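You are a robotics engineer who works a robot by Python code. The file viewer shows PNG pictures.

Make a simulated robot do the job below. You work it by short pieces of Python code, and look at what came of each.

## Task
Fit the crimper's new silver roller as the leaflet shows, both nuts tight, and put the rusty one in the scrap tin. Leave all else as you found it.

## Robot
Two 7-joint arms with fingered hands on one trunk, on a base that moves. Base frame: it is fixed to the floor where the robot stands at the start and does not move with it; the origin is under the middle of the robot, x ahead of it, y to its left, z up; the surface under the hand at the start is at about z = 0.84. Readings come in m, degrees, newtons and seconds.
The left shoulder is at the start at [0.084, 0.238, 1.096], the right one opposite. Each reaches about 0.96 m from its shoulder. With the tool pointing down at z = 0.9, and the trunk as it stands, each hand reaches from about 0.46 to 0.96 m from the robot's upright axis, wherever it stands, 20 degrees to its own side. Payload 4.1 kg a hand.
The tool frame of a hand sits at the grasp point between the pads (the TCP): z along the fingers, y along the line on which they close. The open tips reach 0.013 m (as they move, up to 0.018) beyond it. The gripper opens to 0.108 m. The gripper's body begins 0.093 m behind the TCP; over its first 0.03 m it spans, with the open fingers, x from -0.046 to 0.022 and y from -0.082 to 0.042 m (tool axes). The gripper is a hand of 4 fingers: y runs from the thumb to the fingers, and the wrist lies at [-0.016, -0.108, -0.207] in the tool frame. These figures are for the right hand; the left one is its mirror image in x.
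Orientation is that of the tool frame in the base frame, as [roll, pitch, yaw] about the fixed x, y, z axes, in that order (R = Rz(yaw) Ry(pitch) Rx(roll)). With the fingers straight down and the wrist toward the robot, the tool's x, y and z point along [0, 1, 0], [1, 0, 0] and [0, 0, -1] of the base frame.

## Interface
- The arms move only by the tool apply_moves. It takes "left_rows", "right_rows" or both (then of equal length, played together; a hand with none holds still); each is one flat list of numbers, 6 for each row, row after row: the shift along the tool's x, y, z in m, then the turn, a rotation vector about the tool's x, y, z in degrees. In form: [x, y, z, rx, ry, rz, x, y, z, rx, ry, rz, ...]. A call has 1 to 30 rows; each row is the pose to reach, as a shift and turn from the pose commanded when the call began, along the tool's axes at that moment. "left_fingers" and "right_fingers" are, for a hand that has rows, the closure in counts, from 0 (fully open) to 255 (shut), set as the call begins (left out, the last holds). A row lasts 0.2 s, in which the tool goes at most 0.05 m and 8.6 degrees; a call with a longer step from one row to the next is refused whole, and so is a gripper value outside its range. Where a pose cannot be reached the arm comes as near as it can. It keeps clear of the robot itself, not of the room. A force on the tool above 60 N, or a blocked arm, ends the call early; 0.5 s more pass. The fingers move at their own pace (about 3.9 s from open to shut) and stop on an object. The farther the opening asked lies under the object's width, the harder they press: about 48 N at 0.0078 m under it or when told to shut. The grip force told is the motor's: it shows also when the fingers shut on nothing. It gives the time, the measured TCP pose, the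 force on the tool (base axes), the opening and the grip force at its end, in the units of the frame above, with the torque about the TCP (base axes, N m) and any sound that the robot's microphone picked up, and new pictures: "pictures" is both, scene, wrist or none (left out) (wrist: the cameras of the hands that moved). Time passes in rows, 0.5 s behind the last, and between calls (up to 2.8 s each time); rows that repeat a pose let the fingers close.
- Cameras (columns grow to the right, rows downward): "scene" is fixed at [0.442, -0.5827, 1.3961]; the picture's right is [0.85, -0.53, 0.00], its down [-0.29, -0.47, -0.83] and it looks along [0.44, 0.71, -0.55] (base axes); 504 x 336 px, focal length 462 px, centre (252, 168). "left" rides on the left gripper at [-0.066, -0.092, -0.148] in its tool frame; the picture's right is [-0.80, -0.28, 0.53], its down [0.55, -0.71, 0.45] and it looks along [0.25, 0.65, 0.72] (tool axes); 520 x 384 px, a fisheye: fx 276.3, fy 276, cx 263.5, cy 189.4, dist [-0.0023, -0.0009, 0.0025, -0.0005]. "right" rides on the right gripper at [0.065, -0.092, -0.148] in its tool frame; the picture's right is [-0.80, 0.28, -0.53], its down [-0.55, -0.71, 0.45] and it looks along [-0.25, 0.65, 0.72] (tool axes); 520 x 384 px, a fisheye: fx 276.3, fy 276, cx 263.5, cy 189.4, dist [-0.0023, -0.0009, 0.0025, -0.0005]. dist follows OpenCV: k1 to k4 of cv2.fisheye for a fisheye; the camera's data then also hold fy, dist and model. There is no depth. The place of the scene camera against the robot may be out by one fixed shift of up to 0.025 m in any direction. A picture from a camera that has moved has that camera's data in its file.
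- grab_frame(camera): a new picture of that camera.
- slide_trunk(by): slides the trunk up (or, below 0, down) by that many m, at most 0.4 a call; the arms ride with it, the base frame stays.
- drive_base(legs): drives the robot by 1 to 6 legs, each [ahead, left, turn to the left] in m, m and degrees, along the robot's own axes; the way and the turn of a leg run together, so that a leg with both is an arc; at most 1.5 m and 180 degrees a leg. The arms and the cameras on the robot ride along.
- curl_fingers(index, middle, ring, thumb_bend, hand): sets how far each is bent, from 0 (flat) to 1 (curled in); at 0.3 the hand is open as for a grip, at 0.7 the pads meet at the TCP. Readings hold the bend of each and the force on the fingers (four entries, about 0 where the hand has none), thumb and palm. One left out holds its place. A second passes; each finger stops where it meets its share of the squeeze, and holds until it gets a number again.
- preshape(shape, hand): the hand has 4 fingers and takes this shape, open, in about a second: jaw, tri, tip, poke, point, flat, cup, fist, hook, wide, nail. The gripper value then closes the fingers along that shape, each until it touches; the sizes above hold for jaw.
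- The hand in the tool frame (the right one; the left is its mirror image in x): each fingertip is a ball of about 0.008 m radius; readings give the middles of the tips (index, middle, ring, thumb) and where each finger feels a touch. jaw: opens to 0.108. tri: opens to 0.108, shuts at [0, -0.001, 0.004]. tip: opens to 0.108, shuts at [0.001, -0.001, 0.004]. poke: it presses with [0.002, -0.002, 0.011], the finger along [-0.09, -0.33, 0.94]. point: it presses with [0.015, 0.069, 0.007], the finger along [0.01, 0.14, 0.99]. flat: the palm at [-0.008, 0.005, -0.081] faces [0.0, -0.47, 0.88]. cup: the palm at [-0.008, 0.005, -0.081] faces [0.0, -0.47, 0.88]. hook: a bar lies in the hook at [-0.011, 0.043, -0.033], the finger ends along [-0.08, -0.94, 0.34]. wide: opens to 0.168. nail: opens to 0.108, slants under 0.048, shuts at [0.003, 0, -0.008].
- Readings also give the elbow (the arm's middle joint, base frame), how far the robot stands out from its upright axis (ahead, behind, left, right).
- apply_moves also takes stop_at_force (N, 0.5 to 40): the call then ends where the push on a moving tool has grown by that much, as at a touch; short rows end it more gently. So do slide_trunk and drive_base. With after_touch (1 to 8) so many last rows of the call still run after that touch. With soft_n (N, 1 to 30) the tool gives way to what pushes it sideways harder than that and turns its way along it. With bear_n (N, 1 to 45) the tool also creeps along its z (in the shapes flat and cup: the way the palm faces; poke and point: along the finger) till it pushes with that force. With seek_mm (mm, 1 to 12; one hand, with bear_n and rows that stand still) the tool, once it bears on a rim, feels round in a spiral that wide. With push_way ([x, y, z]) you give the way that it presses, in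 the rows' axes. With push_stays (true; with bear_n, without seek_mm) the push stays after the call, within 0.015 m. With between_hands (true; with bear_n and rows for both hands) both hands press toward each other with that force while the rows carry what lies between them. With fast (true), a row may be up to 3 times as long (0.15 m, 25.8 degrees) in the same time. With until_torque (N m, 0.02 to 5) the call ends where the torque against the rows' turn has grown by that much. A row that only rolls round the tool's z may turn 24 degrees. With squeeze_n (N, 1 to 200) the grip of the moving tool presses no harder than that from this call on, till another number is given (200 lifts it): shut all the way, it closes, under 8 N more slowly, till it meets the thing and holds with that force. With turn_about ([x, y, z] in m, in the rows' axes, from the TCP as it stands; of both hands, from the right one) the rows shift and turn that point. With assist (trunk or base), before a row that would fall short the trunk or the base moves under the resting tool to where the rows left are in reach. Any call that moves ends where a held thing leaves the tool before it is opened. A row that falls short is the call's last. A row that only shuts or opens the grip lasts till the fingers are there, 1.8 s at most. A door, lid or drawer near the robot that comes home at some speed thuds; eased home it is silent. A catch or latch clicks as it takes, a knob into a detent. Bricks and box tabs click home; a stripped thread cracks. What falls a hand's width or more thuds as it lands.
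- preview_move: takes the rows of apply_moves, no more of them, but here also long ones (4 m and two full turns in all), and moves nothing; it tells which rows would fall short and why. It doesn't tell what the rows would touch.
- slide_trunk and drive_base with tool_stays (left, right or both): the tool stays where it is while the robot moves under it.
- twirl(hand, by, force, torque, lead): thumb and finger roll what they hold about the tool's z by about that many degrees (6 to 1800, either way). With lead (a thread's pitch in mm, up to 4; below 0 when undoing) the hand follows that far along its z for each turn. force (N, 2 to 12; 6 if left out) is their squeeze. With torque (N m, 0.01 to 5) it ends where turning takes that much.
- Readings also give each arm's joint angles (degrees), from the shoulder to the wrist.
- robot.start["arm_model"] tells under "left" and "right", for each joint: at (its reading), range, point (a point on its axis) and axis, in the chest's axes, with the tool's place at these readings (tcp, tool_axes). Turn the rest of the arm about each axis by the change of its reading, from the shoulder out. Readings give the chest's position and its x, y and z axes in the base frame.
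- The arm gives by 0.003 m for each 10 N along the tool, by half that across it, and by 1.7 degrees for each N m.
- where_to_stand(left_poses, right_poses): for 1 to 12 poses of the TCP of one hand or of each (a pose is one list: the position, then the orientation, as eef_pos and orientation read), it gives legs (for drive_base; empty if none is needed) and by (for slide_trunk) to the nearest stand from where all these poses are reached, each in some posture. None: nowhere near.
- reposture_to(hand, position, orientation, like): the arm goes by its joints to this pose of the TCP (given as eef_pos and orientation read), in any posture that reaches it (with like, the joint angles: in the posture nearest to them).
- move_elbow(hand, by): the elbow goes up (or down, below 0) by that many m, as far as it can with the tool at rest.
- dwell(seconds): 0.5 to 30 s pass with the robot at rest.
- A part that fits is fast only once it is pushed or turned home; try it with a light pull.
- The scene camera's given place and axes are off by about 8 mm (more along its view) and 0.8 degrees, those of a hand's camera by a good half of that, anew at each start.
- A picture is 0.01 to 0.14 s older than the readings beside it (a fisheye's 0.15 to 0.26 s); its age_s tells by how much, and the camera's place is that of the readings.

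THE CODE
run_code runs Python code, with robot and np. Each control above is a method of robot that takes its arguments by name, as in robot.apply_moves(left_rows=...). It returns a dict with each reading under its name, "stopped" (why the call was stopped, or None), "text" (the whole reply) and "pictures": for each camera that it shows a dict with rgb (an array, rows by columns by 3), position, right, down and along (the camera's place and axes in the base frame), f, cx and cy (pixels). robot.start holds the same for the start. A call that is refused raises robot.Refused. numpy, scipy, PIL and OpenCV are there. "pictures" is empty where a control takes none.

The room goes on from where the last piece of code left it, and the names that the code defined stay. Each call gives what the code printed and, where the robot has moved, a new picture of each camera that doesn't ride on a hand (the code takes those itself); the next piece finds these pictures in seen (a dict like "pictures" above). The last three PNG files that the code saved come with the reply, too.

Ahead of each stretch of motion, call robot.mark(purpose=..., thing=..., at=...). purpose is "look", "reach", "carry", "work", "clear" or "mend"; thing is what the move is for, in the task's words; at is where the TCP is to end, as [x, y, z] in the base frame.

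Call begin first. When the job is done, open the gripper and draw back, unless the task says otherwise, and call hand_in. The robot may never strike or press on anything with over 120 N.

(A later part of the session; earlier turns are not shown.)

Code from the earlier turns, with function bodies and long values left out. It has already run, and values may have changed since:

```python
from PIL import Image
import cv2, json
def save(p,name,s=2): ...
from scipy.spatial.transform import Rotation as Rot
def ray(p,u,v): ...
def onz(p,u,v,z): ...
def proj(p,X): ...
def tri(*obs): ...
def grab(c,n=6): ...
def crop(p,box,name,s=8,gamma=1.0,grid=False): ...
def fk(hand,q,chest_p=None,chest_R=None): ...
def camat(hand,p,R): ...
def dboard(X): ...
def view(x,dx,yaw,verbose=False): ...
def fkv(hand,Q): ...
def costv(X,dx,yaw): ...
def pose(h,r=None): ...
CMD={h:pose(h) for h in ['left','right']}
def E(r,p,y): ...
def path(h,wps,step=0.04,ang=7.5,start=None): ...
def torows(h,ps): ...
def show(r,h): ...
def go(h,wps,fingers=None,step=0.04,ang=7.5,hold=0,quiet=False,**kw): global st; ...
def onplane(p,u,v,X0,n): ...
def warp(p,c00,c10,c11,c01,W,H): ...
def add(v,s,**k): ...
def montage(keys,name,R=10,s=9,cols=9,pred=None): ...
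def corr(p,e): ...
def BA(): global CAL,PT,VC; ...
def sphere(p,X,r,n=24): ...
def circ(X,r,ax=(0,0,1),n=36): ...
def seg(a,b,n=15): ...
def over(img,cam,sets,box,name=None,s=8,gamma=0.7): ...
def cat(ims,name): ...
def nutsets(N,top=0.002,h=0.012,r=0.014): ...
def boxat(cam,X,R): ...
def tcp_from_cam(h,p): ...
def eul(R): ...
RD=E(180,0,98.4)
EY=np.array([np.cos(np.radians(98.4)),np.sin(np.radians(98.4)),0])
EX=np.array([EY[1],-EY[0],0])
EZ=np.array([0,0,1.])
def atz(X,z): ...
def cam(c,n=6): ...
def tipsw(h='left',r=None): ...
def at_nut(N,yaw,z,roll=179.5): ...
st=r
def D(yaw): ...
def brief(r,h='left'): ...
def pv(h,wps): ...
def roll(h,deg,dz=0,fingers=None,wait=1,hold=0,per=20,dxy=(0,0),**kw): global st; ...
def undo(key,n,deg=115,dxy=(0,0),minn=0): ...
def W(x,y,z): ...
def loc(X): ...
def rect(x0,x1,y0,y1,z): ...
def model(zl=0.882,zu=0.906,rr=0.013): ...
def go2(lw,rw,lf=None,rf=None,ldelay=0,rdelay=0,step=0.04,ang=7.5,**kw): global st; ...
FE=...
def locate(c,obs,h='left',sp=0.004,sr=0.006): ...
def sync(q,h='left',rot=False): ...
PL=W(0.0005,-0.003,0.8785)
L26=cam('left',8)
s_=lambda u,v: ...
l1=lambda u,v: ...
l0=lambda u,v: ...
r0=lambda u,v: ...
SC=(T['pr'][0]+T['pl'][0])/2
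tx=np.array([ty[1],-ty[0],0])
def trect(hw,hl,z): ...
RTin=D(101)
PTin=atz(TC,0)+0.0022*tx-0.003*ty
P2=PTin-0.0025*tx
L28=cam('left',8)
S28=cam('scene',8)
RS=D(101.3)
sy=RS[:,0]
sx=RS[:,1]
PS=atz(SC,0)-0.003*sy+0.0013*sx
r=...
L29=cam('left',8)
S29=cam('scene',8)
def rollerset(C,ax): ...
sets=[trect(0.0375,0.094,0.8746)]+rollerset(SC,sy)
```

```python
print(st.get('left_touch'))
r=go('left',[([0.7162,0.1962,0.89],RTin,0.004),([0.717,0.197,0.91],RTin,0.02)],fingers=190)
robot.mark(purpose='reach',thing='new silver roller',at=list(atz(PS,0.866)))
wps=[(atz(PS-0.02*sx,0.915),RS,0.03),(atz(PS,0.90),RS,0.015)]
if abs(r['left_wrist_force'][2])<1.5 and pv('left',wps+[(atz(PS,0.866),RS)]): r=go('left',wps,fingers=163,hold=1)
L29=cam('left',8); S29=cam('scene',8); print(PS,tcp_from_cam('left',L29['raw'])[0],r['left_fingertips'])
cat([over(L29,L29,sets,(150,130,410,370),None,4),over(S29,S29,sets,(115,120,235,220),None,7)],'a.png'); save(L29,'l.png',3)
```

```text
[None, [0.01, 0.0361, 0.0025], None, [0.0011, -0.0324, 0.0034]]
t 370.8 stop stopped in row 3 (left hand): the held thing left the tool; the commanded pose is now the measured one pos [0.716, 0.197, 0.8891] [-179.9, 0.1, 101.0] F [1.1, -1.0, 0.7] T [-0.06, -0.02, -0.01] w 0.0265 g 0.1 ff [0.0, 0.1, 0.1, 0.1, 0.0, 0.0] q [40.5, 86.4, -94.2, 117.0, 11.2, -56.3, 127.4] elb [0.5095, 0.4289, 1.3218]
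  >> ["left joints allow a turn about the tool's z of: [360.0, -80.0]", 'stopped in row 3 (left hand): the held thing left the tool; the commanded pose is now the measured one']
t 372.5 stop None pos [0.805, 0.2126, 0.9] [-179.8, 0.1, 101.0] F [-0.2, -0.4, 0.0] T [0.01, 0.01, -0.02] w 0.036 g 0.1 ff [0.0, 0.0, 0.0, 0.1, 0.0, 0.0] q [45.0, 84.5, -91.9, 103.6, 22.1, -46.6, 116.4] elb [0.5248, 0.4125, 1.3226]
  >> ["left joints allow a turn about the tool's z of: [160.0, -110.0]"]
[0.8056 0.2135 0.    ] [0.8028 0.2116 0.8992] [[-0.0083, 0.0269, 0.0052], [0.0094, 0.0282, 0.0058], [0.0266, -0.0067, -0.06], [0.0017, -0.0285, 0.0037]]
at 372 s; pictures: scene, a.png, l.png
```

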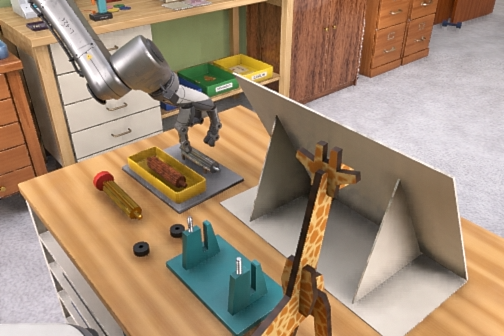

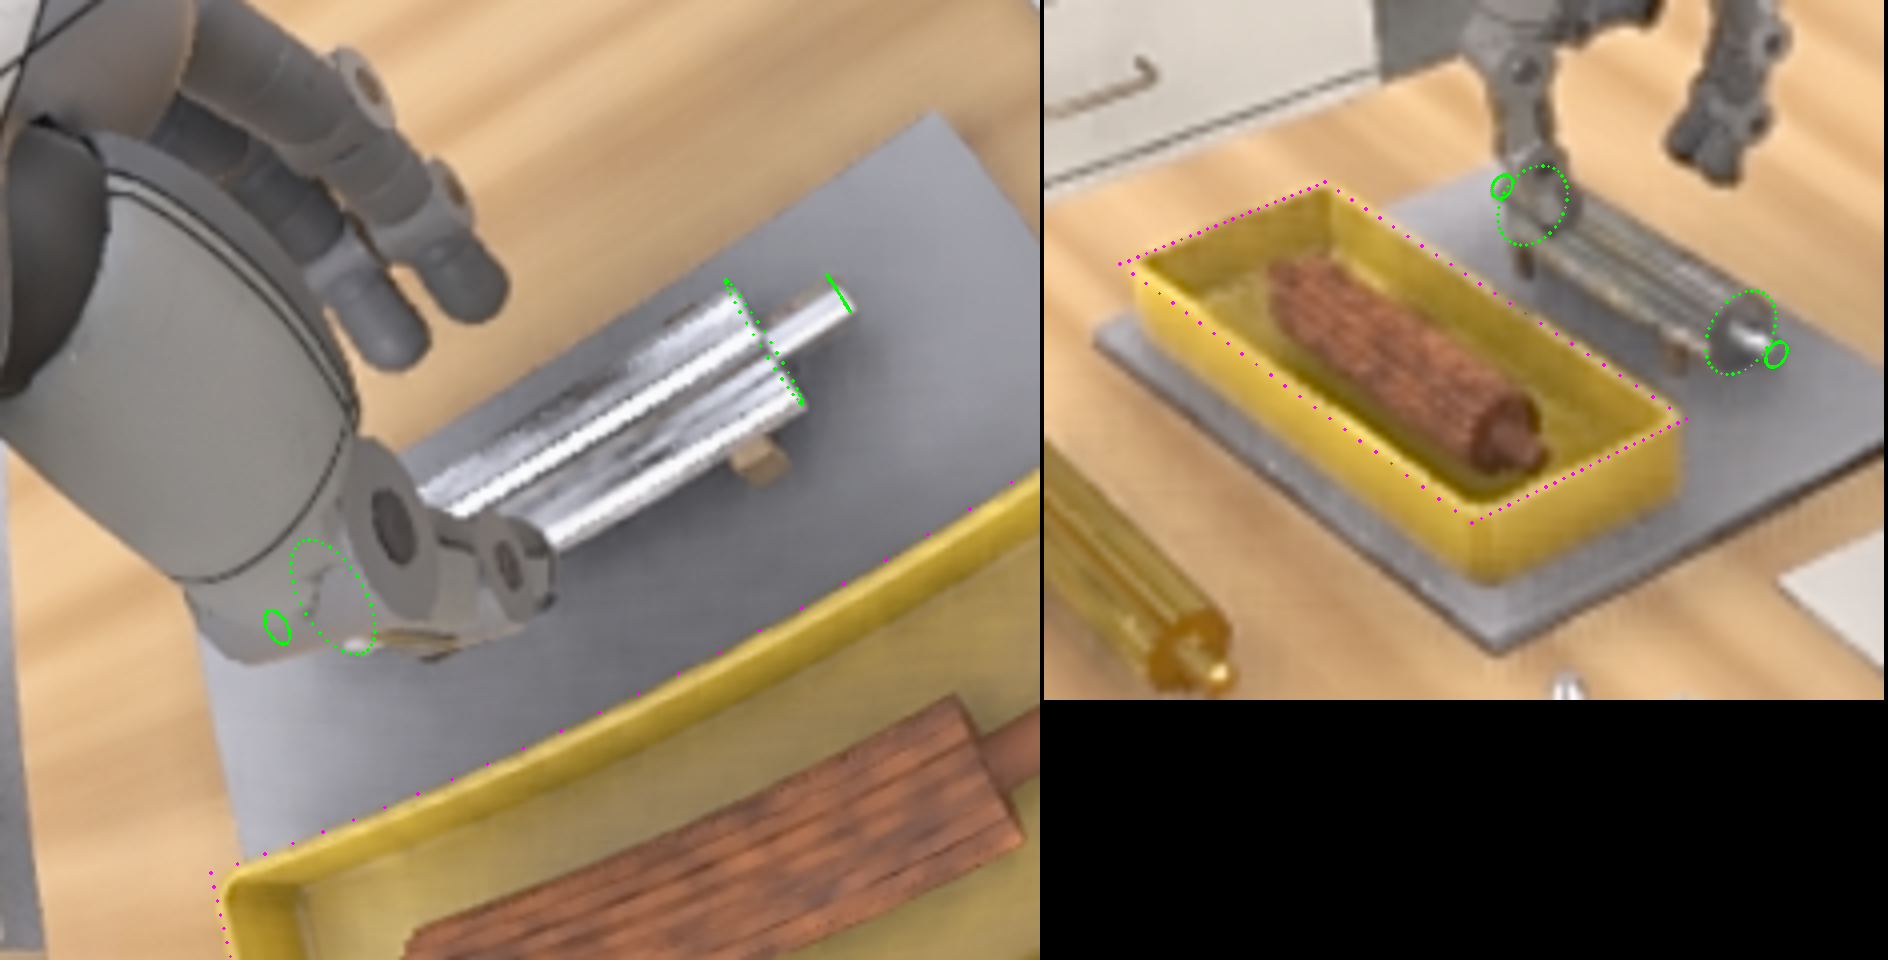

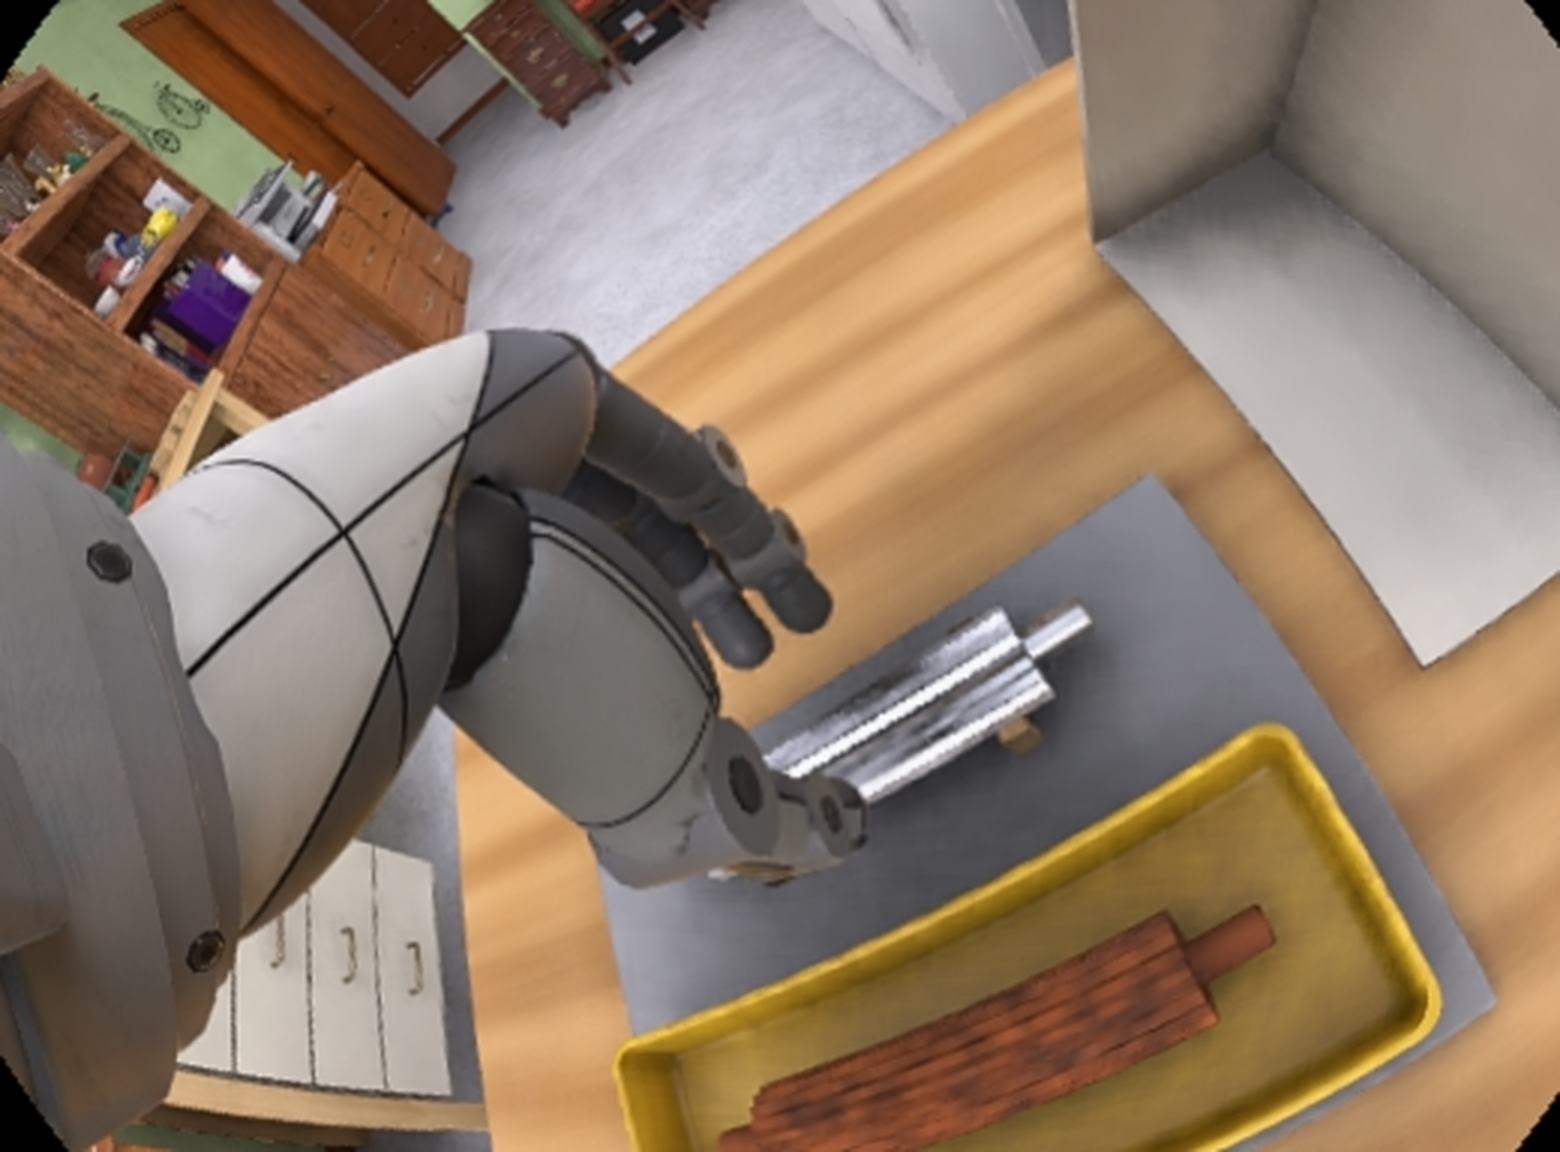

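```python
CMD['left']=(np.array([0.804,0.2124,0.8996]),E(-179.85,0.1,101.0))
r=go('left',[(atz(PS,0.8658),RS)],step=0.005,stop_at_force=4)
if not r['stopped']:
    r=roll('left',0,fingers=255,wait=1,hold=2,squeeze_n=20); brief(r)
    if 0.016<r['left_grip_width']<0.032:
        robot.mark(purpose='carry',thing='new silver roller',at=list(PL))
        r=go('left',[(atz(PS,0.885),RS,0.007),(atz(PS-0.004*sx,0.915),RS,0.015)],hold=1); brief(r)
L30=cam('left',8)
cat([over(L30,L30,[],(180,140,380,310),None,5),over(L26,L26,[],(180,140,380,310),None,5)],'a.png')
```

```text
t 374.3 stop None pos [0.8063, 0.2157, 0.8631] [180.0, -0.4, 101.5] F [0.1, 0.0, 0.9] T [0.0, 0.02, -0.01] w 0.036 g 0.1 ff [0.0, 0.0, 0.0, 0.0, 0.1, 0.0] q [43.1, 80.7, -93.0, 98.7, 19.0, -45.4, 119.4] elb [0.5282, 0.4027, 1.3008]
  >> ["left joints allow a turn about the tool's z of: [140.0, -110.0]"]
376.4 None [0.8064, 0.2158, 0.8631] [180.0, -0.4, 101.5] F [-0.07, 0.1, -0.04] T [0.02, -0.03, -0.01] w 0.0204 ff [9.8, 9.0, 0.1, 19.4] touch [[-0.0089, 0.0119, 0.0043], [0.0094, 0.0133, 0.004], [0.0011, -0.0151, 0.0025]]
t 378.3 stop None pos [0.8034, 0.2139, 0.9136] [180.0, -0.4, 101.5] F [-0.3, -0.1, -2.6] T [-0.01, 0.0, 0.0] w 0.0204 g 19.7 ff [9.8, 9.2, 0.0, 0.0, 19.2, 0.0] q [46.0, 86.0, -91.7, 105.9, 23.2, -48.4, 115.8] elb [0.5203, 0.4157, 1.3312]
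  >> ["left joints allow a turn about the tool's z of: [360.0, -100.0]"]
378.3 None [0.8034, 0.2139, 0.9136] [180.0, -0.4, 101.5] F [-0.3, -0.1, -2.6] T [-0.01, 0.0, 0.0] w 0.0204 ff [9.8, 9.2, 0.0, 19.2] touch [[-0.0089, 0.0122, 0.0042], [0.0095, 0.0133, 0.0039], [0.0009, -0.0154, 0.0029]]
at 378 s; pictures: scene
```

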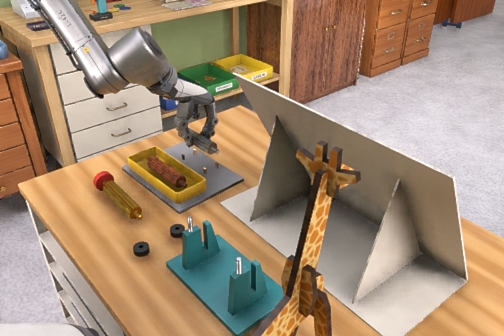

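```python
CMD['left']=(np.array([0.8026,0.2135,0.914]),E(180,-0.35,101.45))
wps=[([0.73,0.17,0.955],RS),([0.695,0.03,0.985],RD),(W(0.002,0.01,0.98),RD),(W(0.0013,-0.003,0.955),RD,0.012)]
if pv('left',wps): r=go('left',wps,step=0.035,hold=1); brief(r)
L31=cam('left',8); S31=cam('scene',8); R31=cam('right',8); print(loc(pose('left')[0]),loc(tcp_from_cam('left',L31['raw'])[0]))
cat([over(L31,L31,[FE[k] for k in FE],(260,140,450,300),None,5),over(L26,L26,[FE[k] for k in FE],(260,140,450,300),None,5)],'a1.png')
cat([over(R31,R31,[],(55,0,195,120),None,7),over(S31,S31,[],(175,185,285,295),None,8)],'b1.png')
```

```text
t 382.2 stop None pos [0.6848, -0.1235, 0.9566] [179.8, 0.3, 98.6] F [-0.2, 0.2, -2.2] T [-0.04, 0.01, 0.0] w 0.0198 g 20.3 ff [9.6, 8.8, 0.1, 0.0, 18.2, 0.0] q [63.4, 51.7, -89.8, 115.8, 34.4, -90.1, 126.5] elb [0.6115, 0.2031, 1.2629]
  >> ["left joints allow a turn about the tool's z of: [360.0, -60.0]"]
382.2 None [0.6848, -0.1235, 0.9566] [179.8, 0.3, 98.6] F [-0.2, 0.2, -2.2] T [-0.04, 0.01, 0.0] w 0.0198 ff [9.6, 8.8, 0.1, 18.2] touch [[-0.0089, 0.0118, 0.004], [0.0092, 0.0135, 0.0042], [0.0009, -0.0144, 0.0029]]
[ 0.0023 -0.0033  0.9566] [ 0.0008 -0.003   0.956 ]
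at 382 s; pictures: scene, a1.png, b1.png
```

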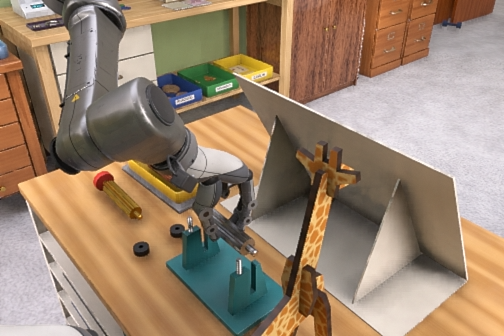

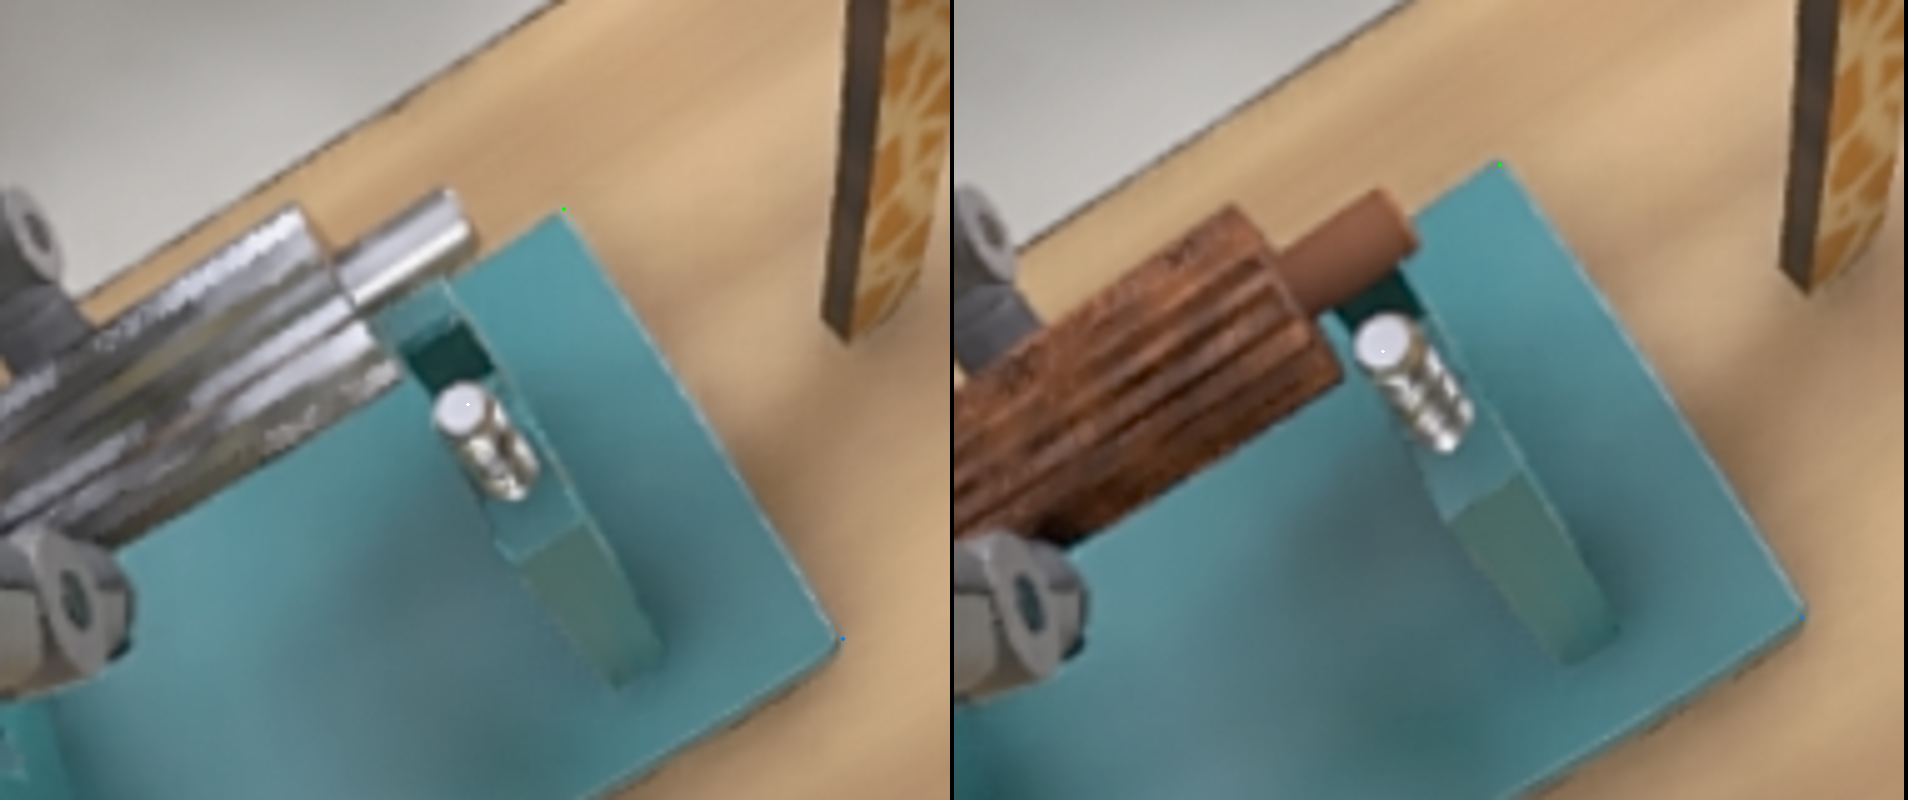

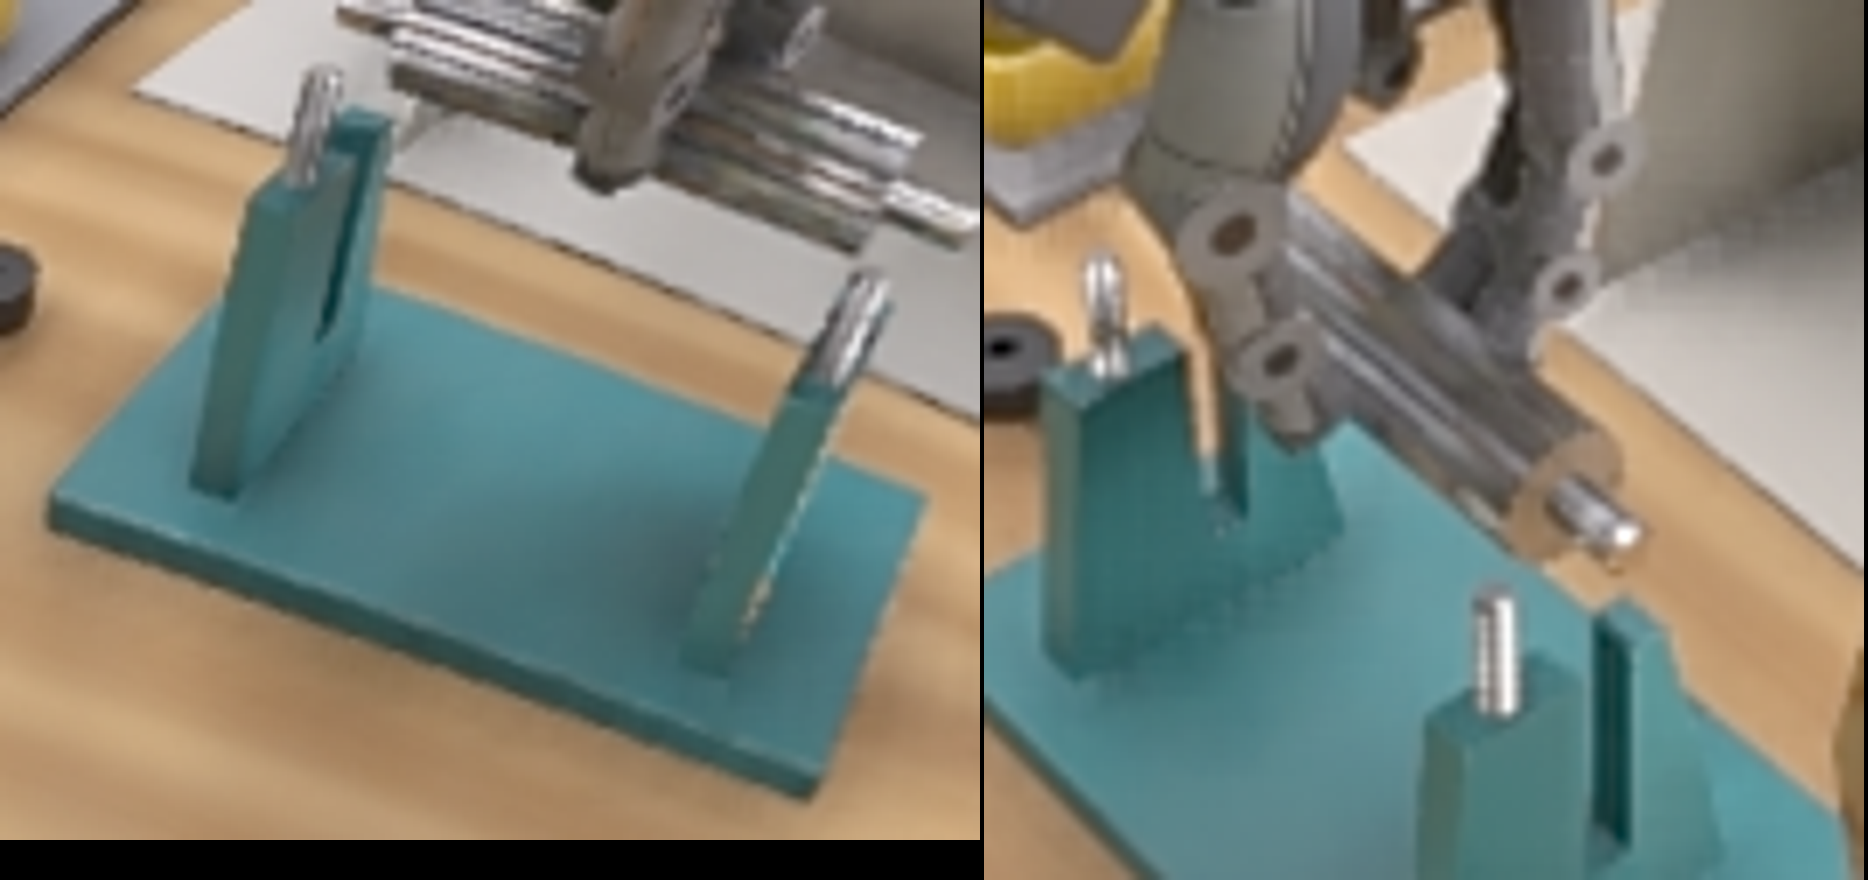

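```python
q31=locate(L31,[('Bfr',(260+561/5,140+210/5)),('Bnr',(260+839/5,140+640/5)),('NR',(260+460/5,140+409/5))])
q26=locate(L26,[('Bfr',(260+(1500-954)/5,140+157/5)),('Bnr',(260+(1805-954)/5,140+607/5)),('NR',(260+(1382-954)/5,140+342/5))])
rr=lambda u,v:(55+u/7,v/7)
RQ=locate(R31,[('Bnl',rr(49,491)),('Bnr',rr(822,777)),('Bfr',rr(929,495)),('NL',rr(323,72)),('NR',rr(870,274)),('Snl',rr(131,92))],h='right')
print('right pin',[ (loc(x),e) for x,e in [tri((q31,260+462/5,140+216/5),(RQ,*rr(976,228)),(VC['S'],175+(1627-984)/8,185+547/8))]])
def cheeks():
    out=[]
    for y in (-.065,-.055,.055,.065): out+=[seg(W(-0.033,y,.9237),W(-0.0065,y,.9237),8),seg(W(0.0045,y,.92),W(0.0045,y,.875),8),seg(W(-0.0045,y,.92),W(-0.0045,y,.875),8)]
    return [np.vstack(out)]
sets=rollerset(W(0,0,0.9535),EY)+cheeks()
over(L31,q31,sets,(170,150,420,340),'a1.png',7)
cat([over(R31,RQ,sets,(80,0,210,100),None,8),over(S31,VC['S'],sets,(175,185,285,295),None,8)],'b1.png')
sets=rollerset(W(0,0,0.9322),EY)+cheeks()
over(L26,q26,sets,(170,150,420,340),'c1.png',7)
```

```text
res px [-0.1  0.  -0.   0.1  0.1 -0.1] tcp [ 0.6833 -0.1246  0.9561] local [ 0.0007 -0.0041  0.9561] [179.73   0.02  98.51]
res px [ 0.  -0.  -0.1  0.2  0.1 -0.1] tcp [ 0.6836 -0.1227  0.9366] local [ 0.0013 -0.0023  0.9366] [179.93  -0.3   98.25]
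res px [-0.1  0.6 -0.1 -0.3 -0.2  0.4  0.  -0.2  0.1 -0.2  0.4 -0.4] tcp [ 0.4166 -0.3306  1.0017] local [-0.2932 -0.169   1.0017] [179.68  -0.27  80.29]
right pin [(array([-0.0024, -0.0738,  0.9568]), [0.0006548402310374225, 0.0008464346656006913, 0.0002890402106345623])]
at 382 s; pictures: a1.png, b1.png, c1.png
```

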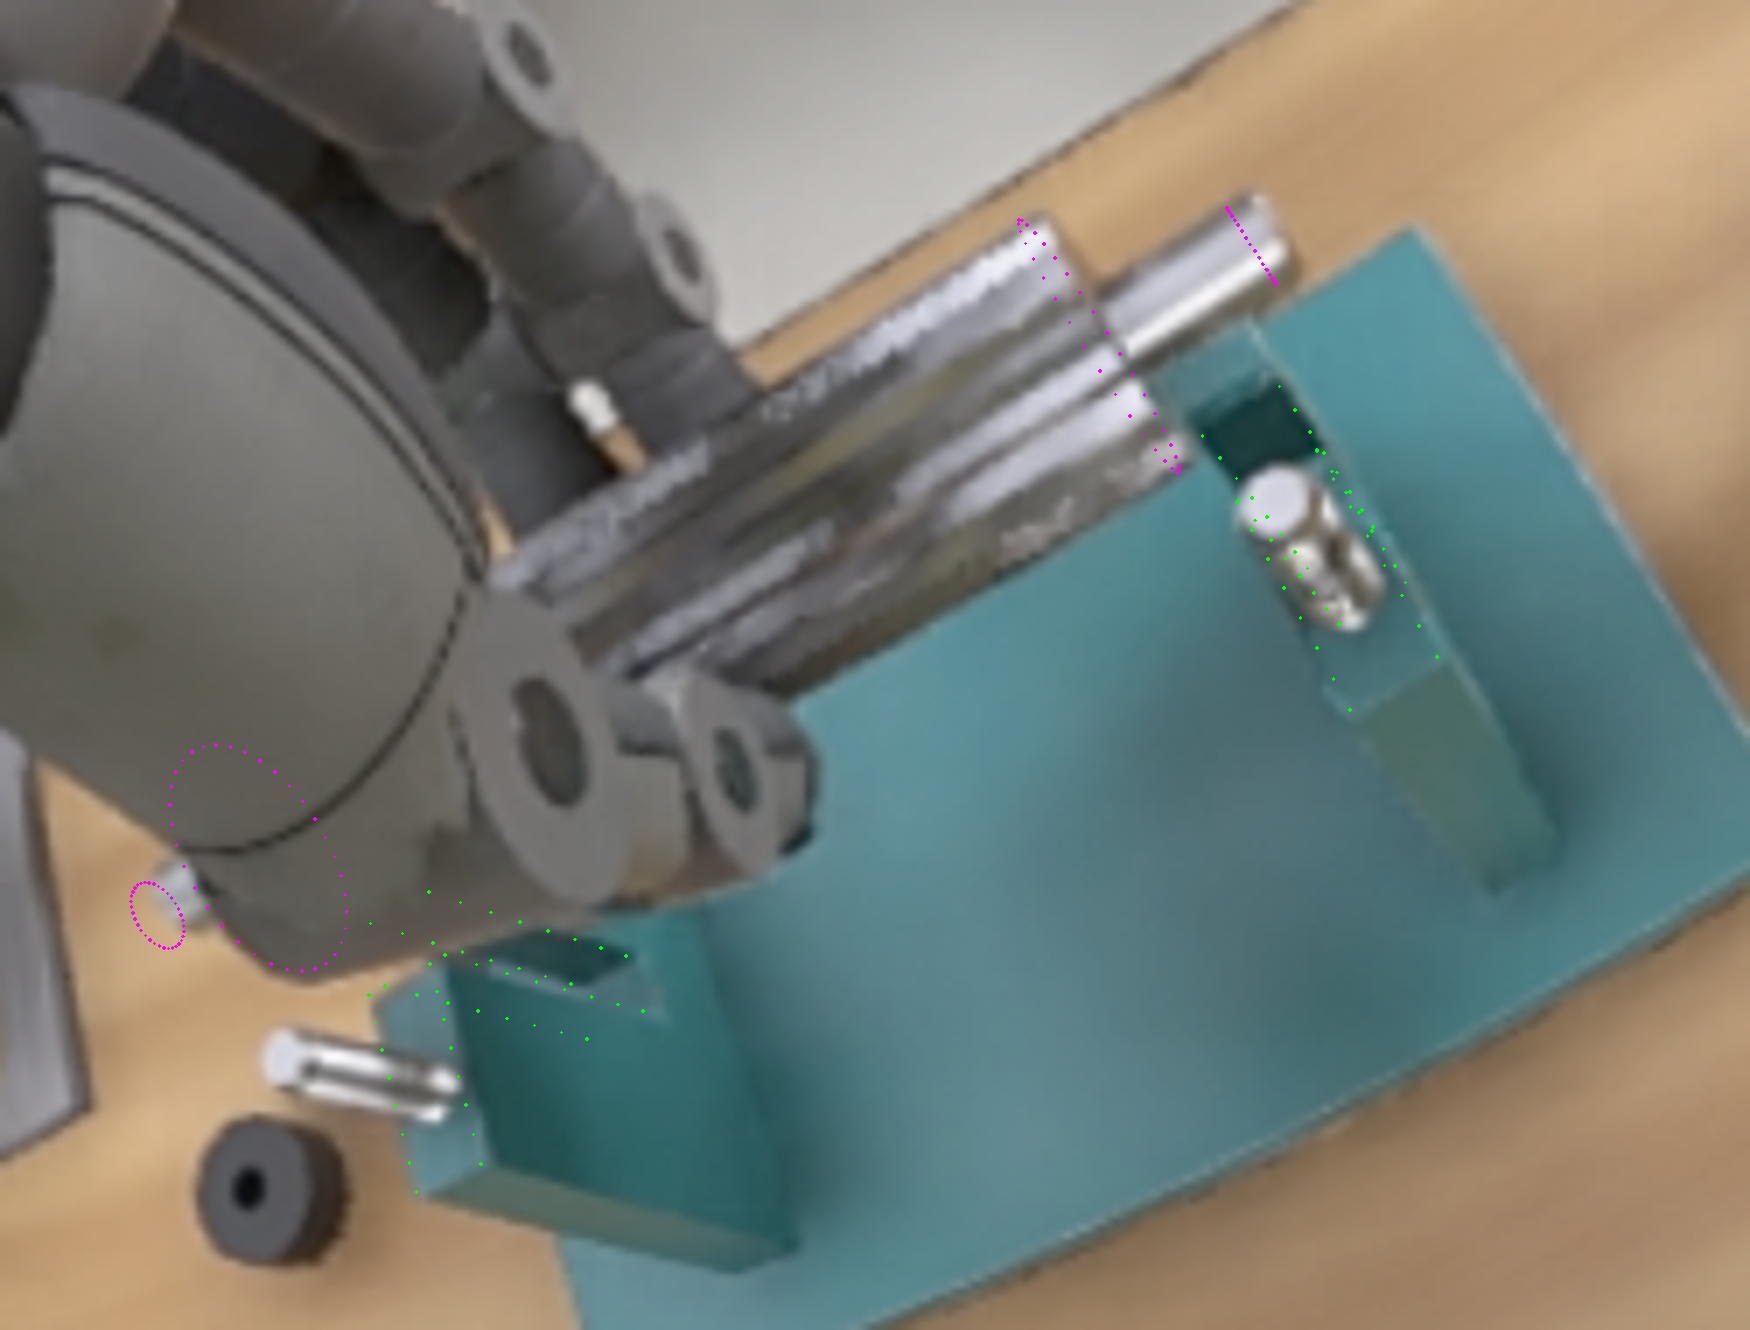

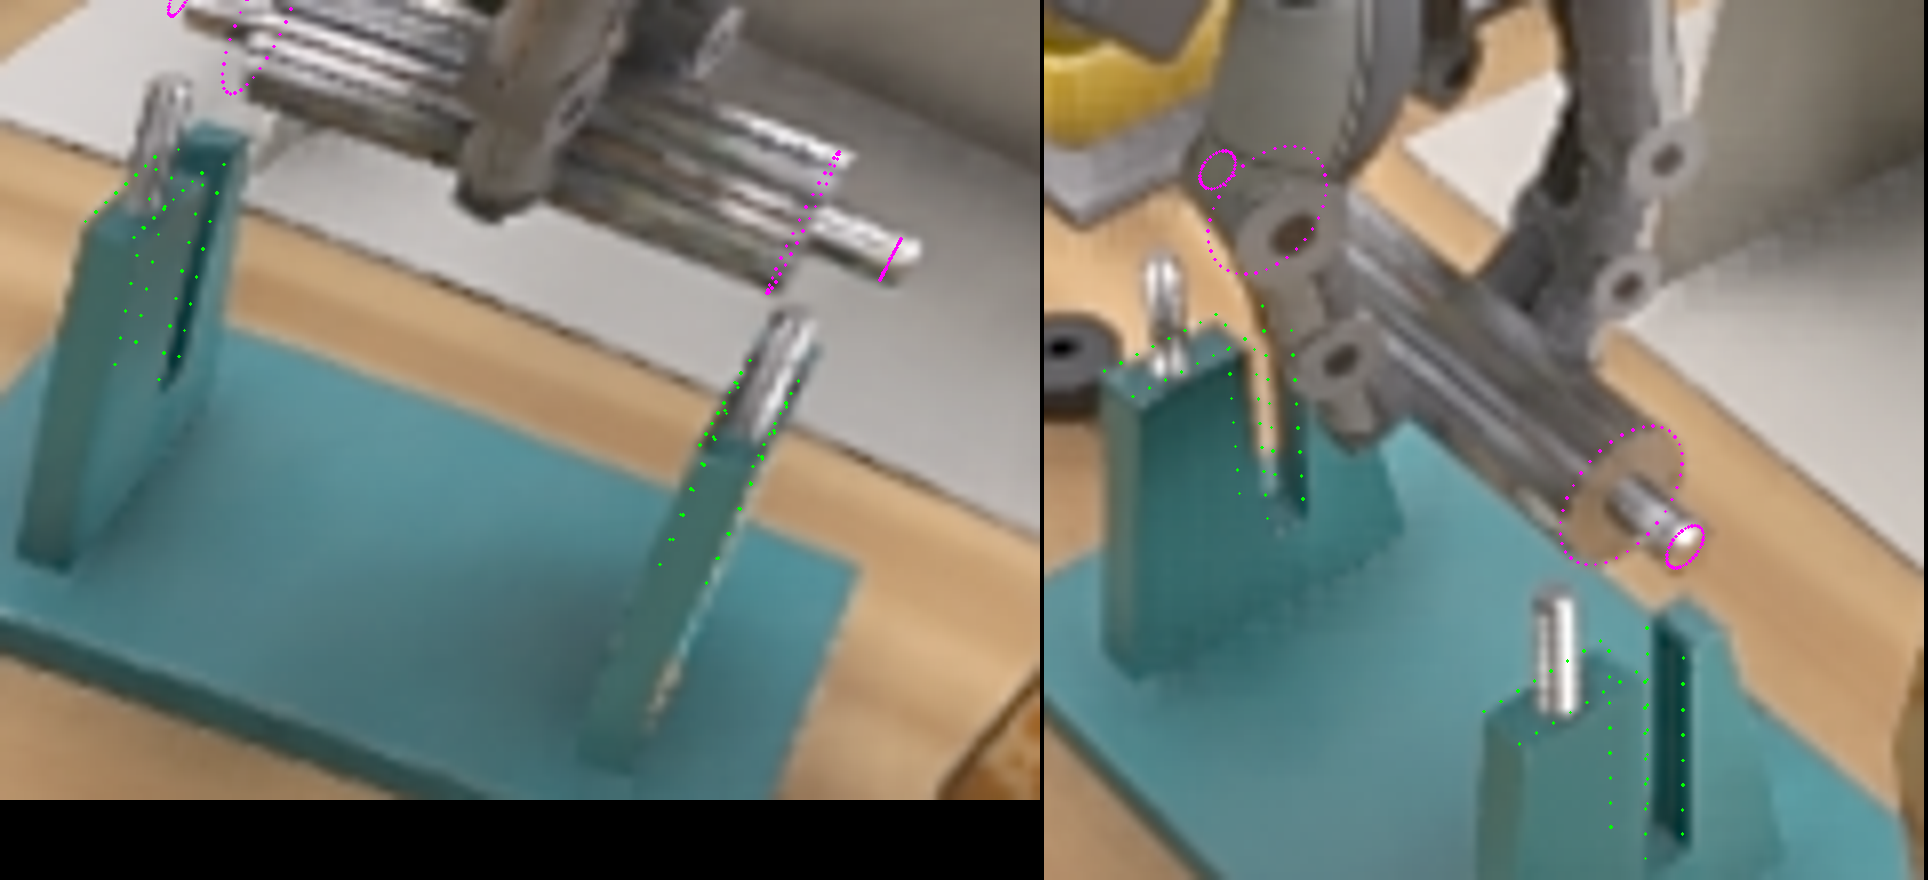

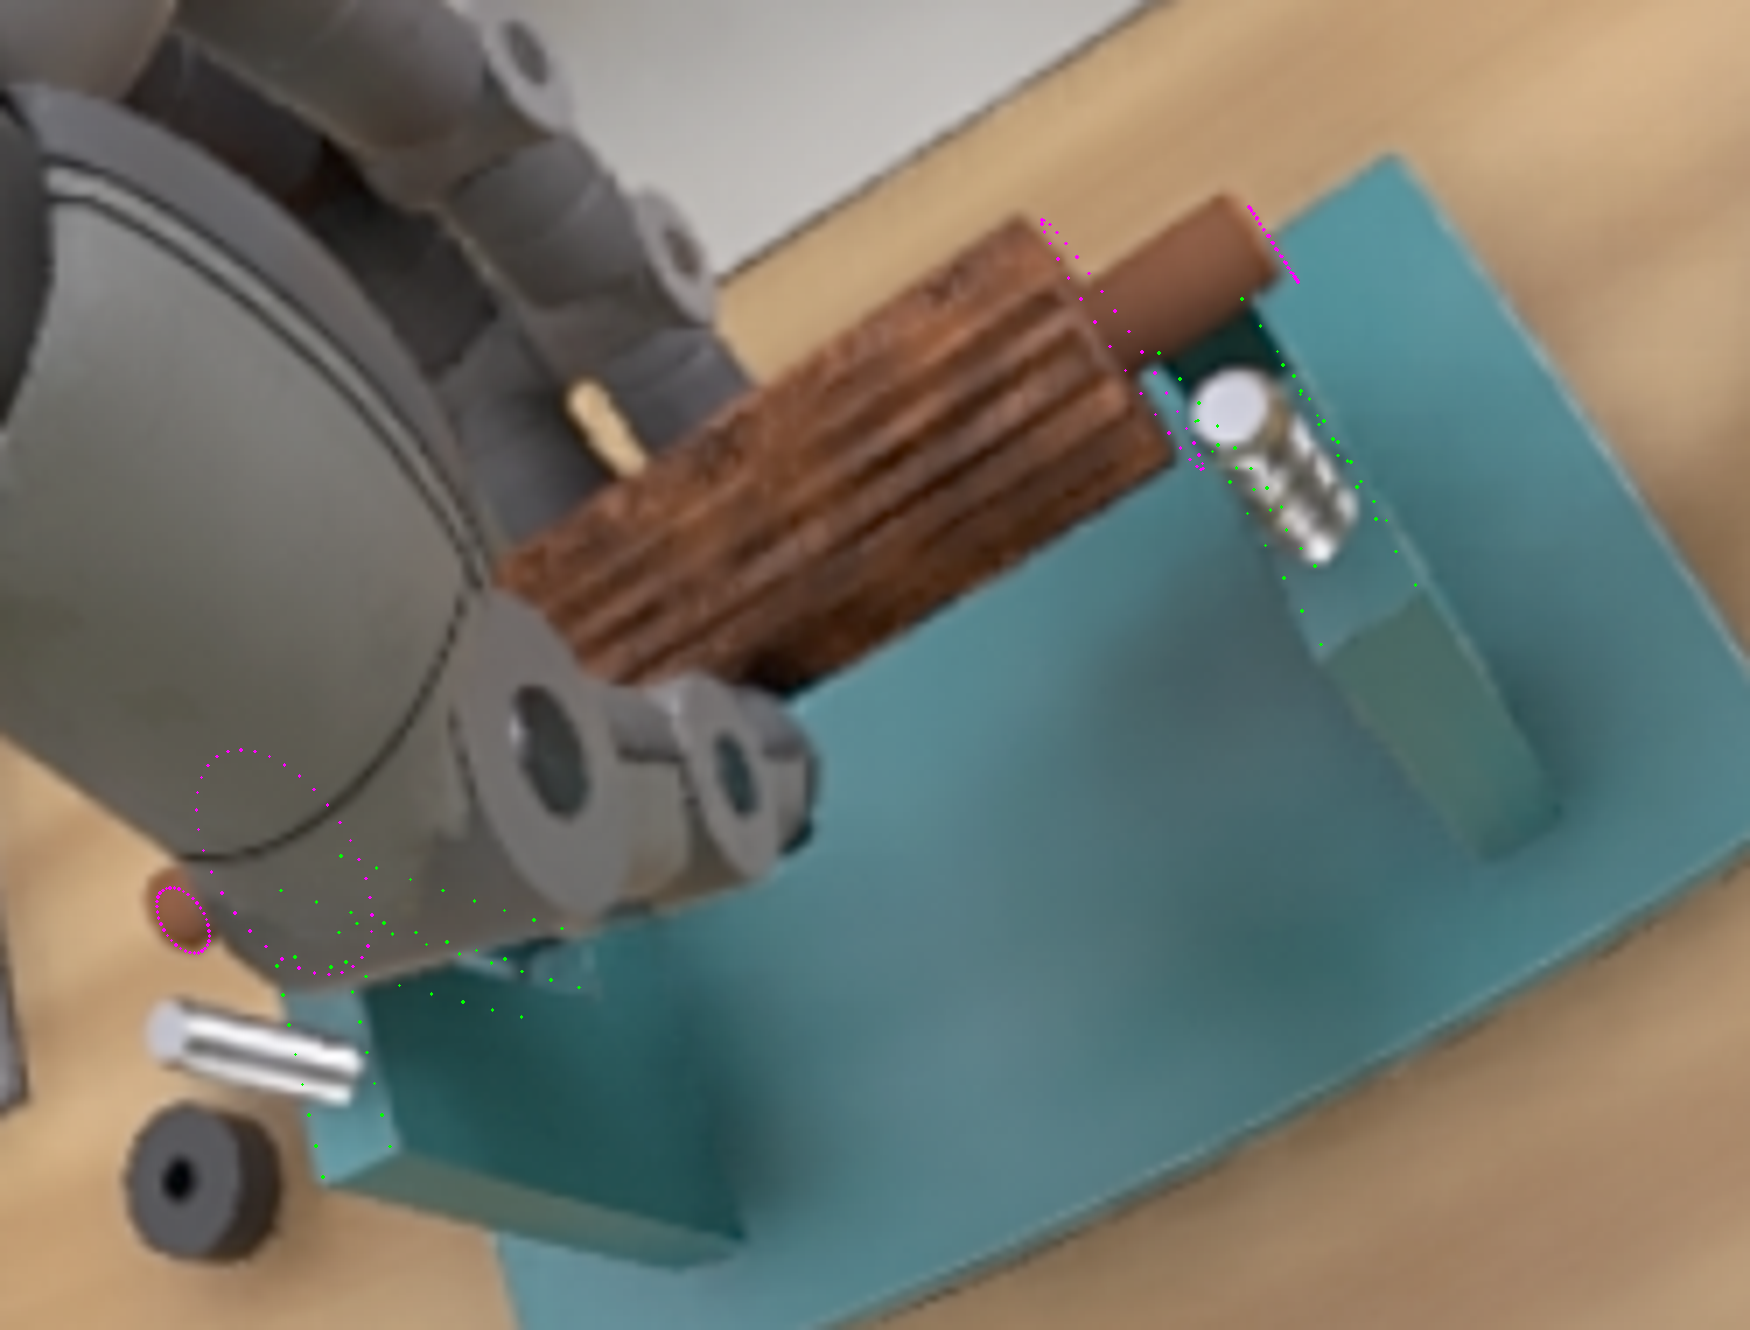

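```python
def nudge(h,dx=0,dy=0,dz=0,yaw=0,tiltx=0,tilty=0):
    p,R=CMD[h]; Q=Rot.from_rotvec(EZ*yaw+EX*tiltx+EY*tilty,degrees=True).as_matrix()
    return (p+dx*EX+dy*EY+dz*EZ,Q@R)
r=go('left',[nudge('left',0,0.0024,-0.0135,0.8,0.3)],step=0.005,hold=1); brief(r)
L32=cam('left',8); S32=cam('scene',8); R32=cam('right',8); print(loc(pose('left')[0]),loc(tcp_from_cam('left',L32['raw'])[0]))
def track(ref,c,names,R=7,Sr=8):
    out=[]
    for n in names:
        a=proj(ref,FE[n]); b=proj(c,FE[n]); k=4
        def patch(im,uv,r): return np.asarray(Image.fromarray(im).transform((2*r*k,2*r*k),Image.EXTENT,(uv[0]-r,uv[1]-r,uv[0]+r,uv[1]+r),Image.BICUBIC)).astype(np.float32)
        m=cv2.matchTemplate(patch(c['rgb'],b,R+Sr),patch(ref['rgb'],a,R),cv2.TM_CCOEFF_NORMED); _,mx,_,l=cv2.minMaxLoc(m)
        if mx>0.8: out.append((n,b+np.array(l)/k-Sr))
        else: print('lost',n,mx)
    return out
q32=locate(L32,track(q26,L32,['Bfr','Bnr','NR','NL','Bnl']))
RQ2=locate(R32,track(RQ,R32,['Bfr','Bnr','Bnl','Snl']),h='right')
sets=rollerset(W(0,0,0.9403),EY)+cheeks()
over(L32,q32,sets,(170,150,420,340),'a1.png',7)
cat([over(R32,RQ2,sets,(80,0,210,100),None,8),over(S32,VC['S'],sets,(175,185,285,295),None,8)],'b1.png')
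```

```text
t 384.2 stop None pos [0.6838, -0.1229, 0.9428] [180.0, 0.2, 99.1] F [0.4, 0.0, -1.8] T [0.06, 0.01, 0.0] w 0.0201 g 19.7 ff [9.6, 9.1, 0.0, 0.0, 18.6, 0.0] q [62.1, 51.0, -90.2, 114.5, 33.2, -89.4, 126.9] elb [0.6075, 0.2042, 1.2545]
  >> ["left joints allow a turn about the tool's z of: [360.0, -60.0]"]
384.2 None [0.6838, -0.1229, 0.9428] [180.0, 0.2, 99.1] F [0.4, 0.0, -1.8] T [0.06, 0.01, 0.0] w 0.0201 ff [9.6, 9.1, 0.0, 18.6] touch [[-0.0088, 0.0114, 0.0047], [0.0086, 0.013, 0.0044], [0.0011, -0.0146, 0.0031]]
[ 0.0014 -0.0025  0.9428] [ 0.0017 -0.0023  0.9429]
res px [-0.1 -0.   0.1  0.1  0.  -0.   0.1 -0.1 -0.2  0. ] tcp [ 0.6824 -0.1217  0.9427] local [ 0.0003 -0.0012  0.9427] [179.85  -0.03  98.99]
res px [-0.   0.1 -0.   0.1 -0.  -0.1  0.  -0. ] tcp [ 0.4172 -0.3311  1.0019] local [-0.2927 -0.1695  1.0019] [179.74  -0.27  80.38]
at 384 s; pictures: scene, a1.png, b1.png
```

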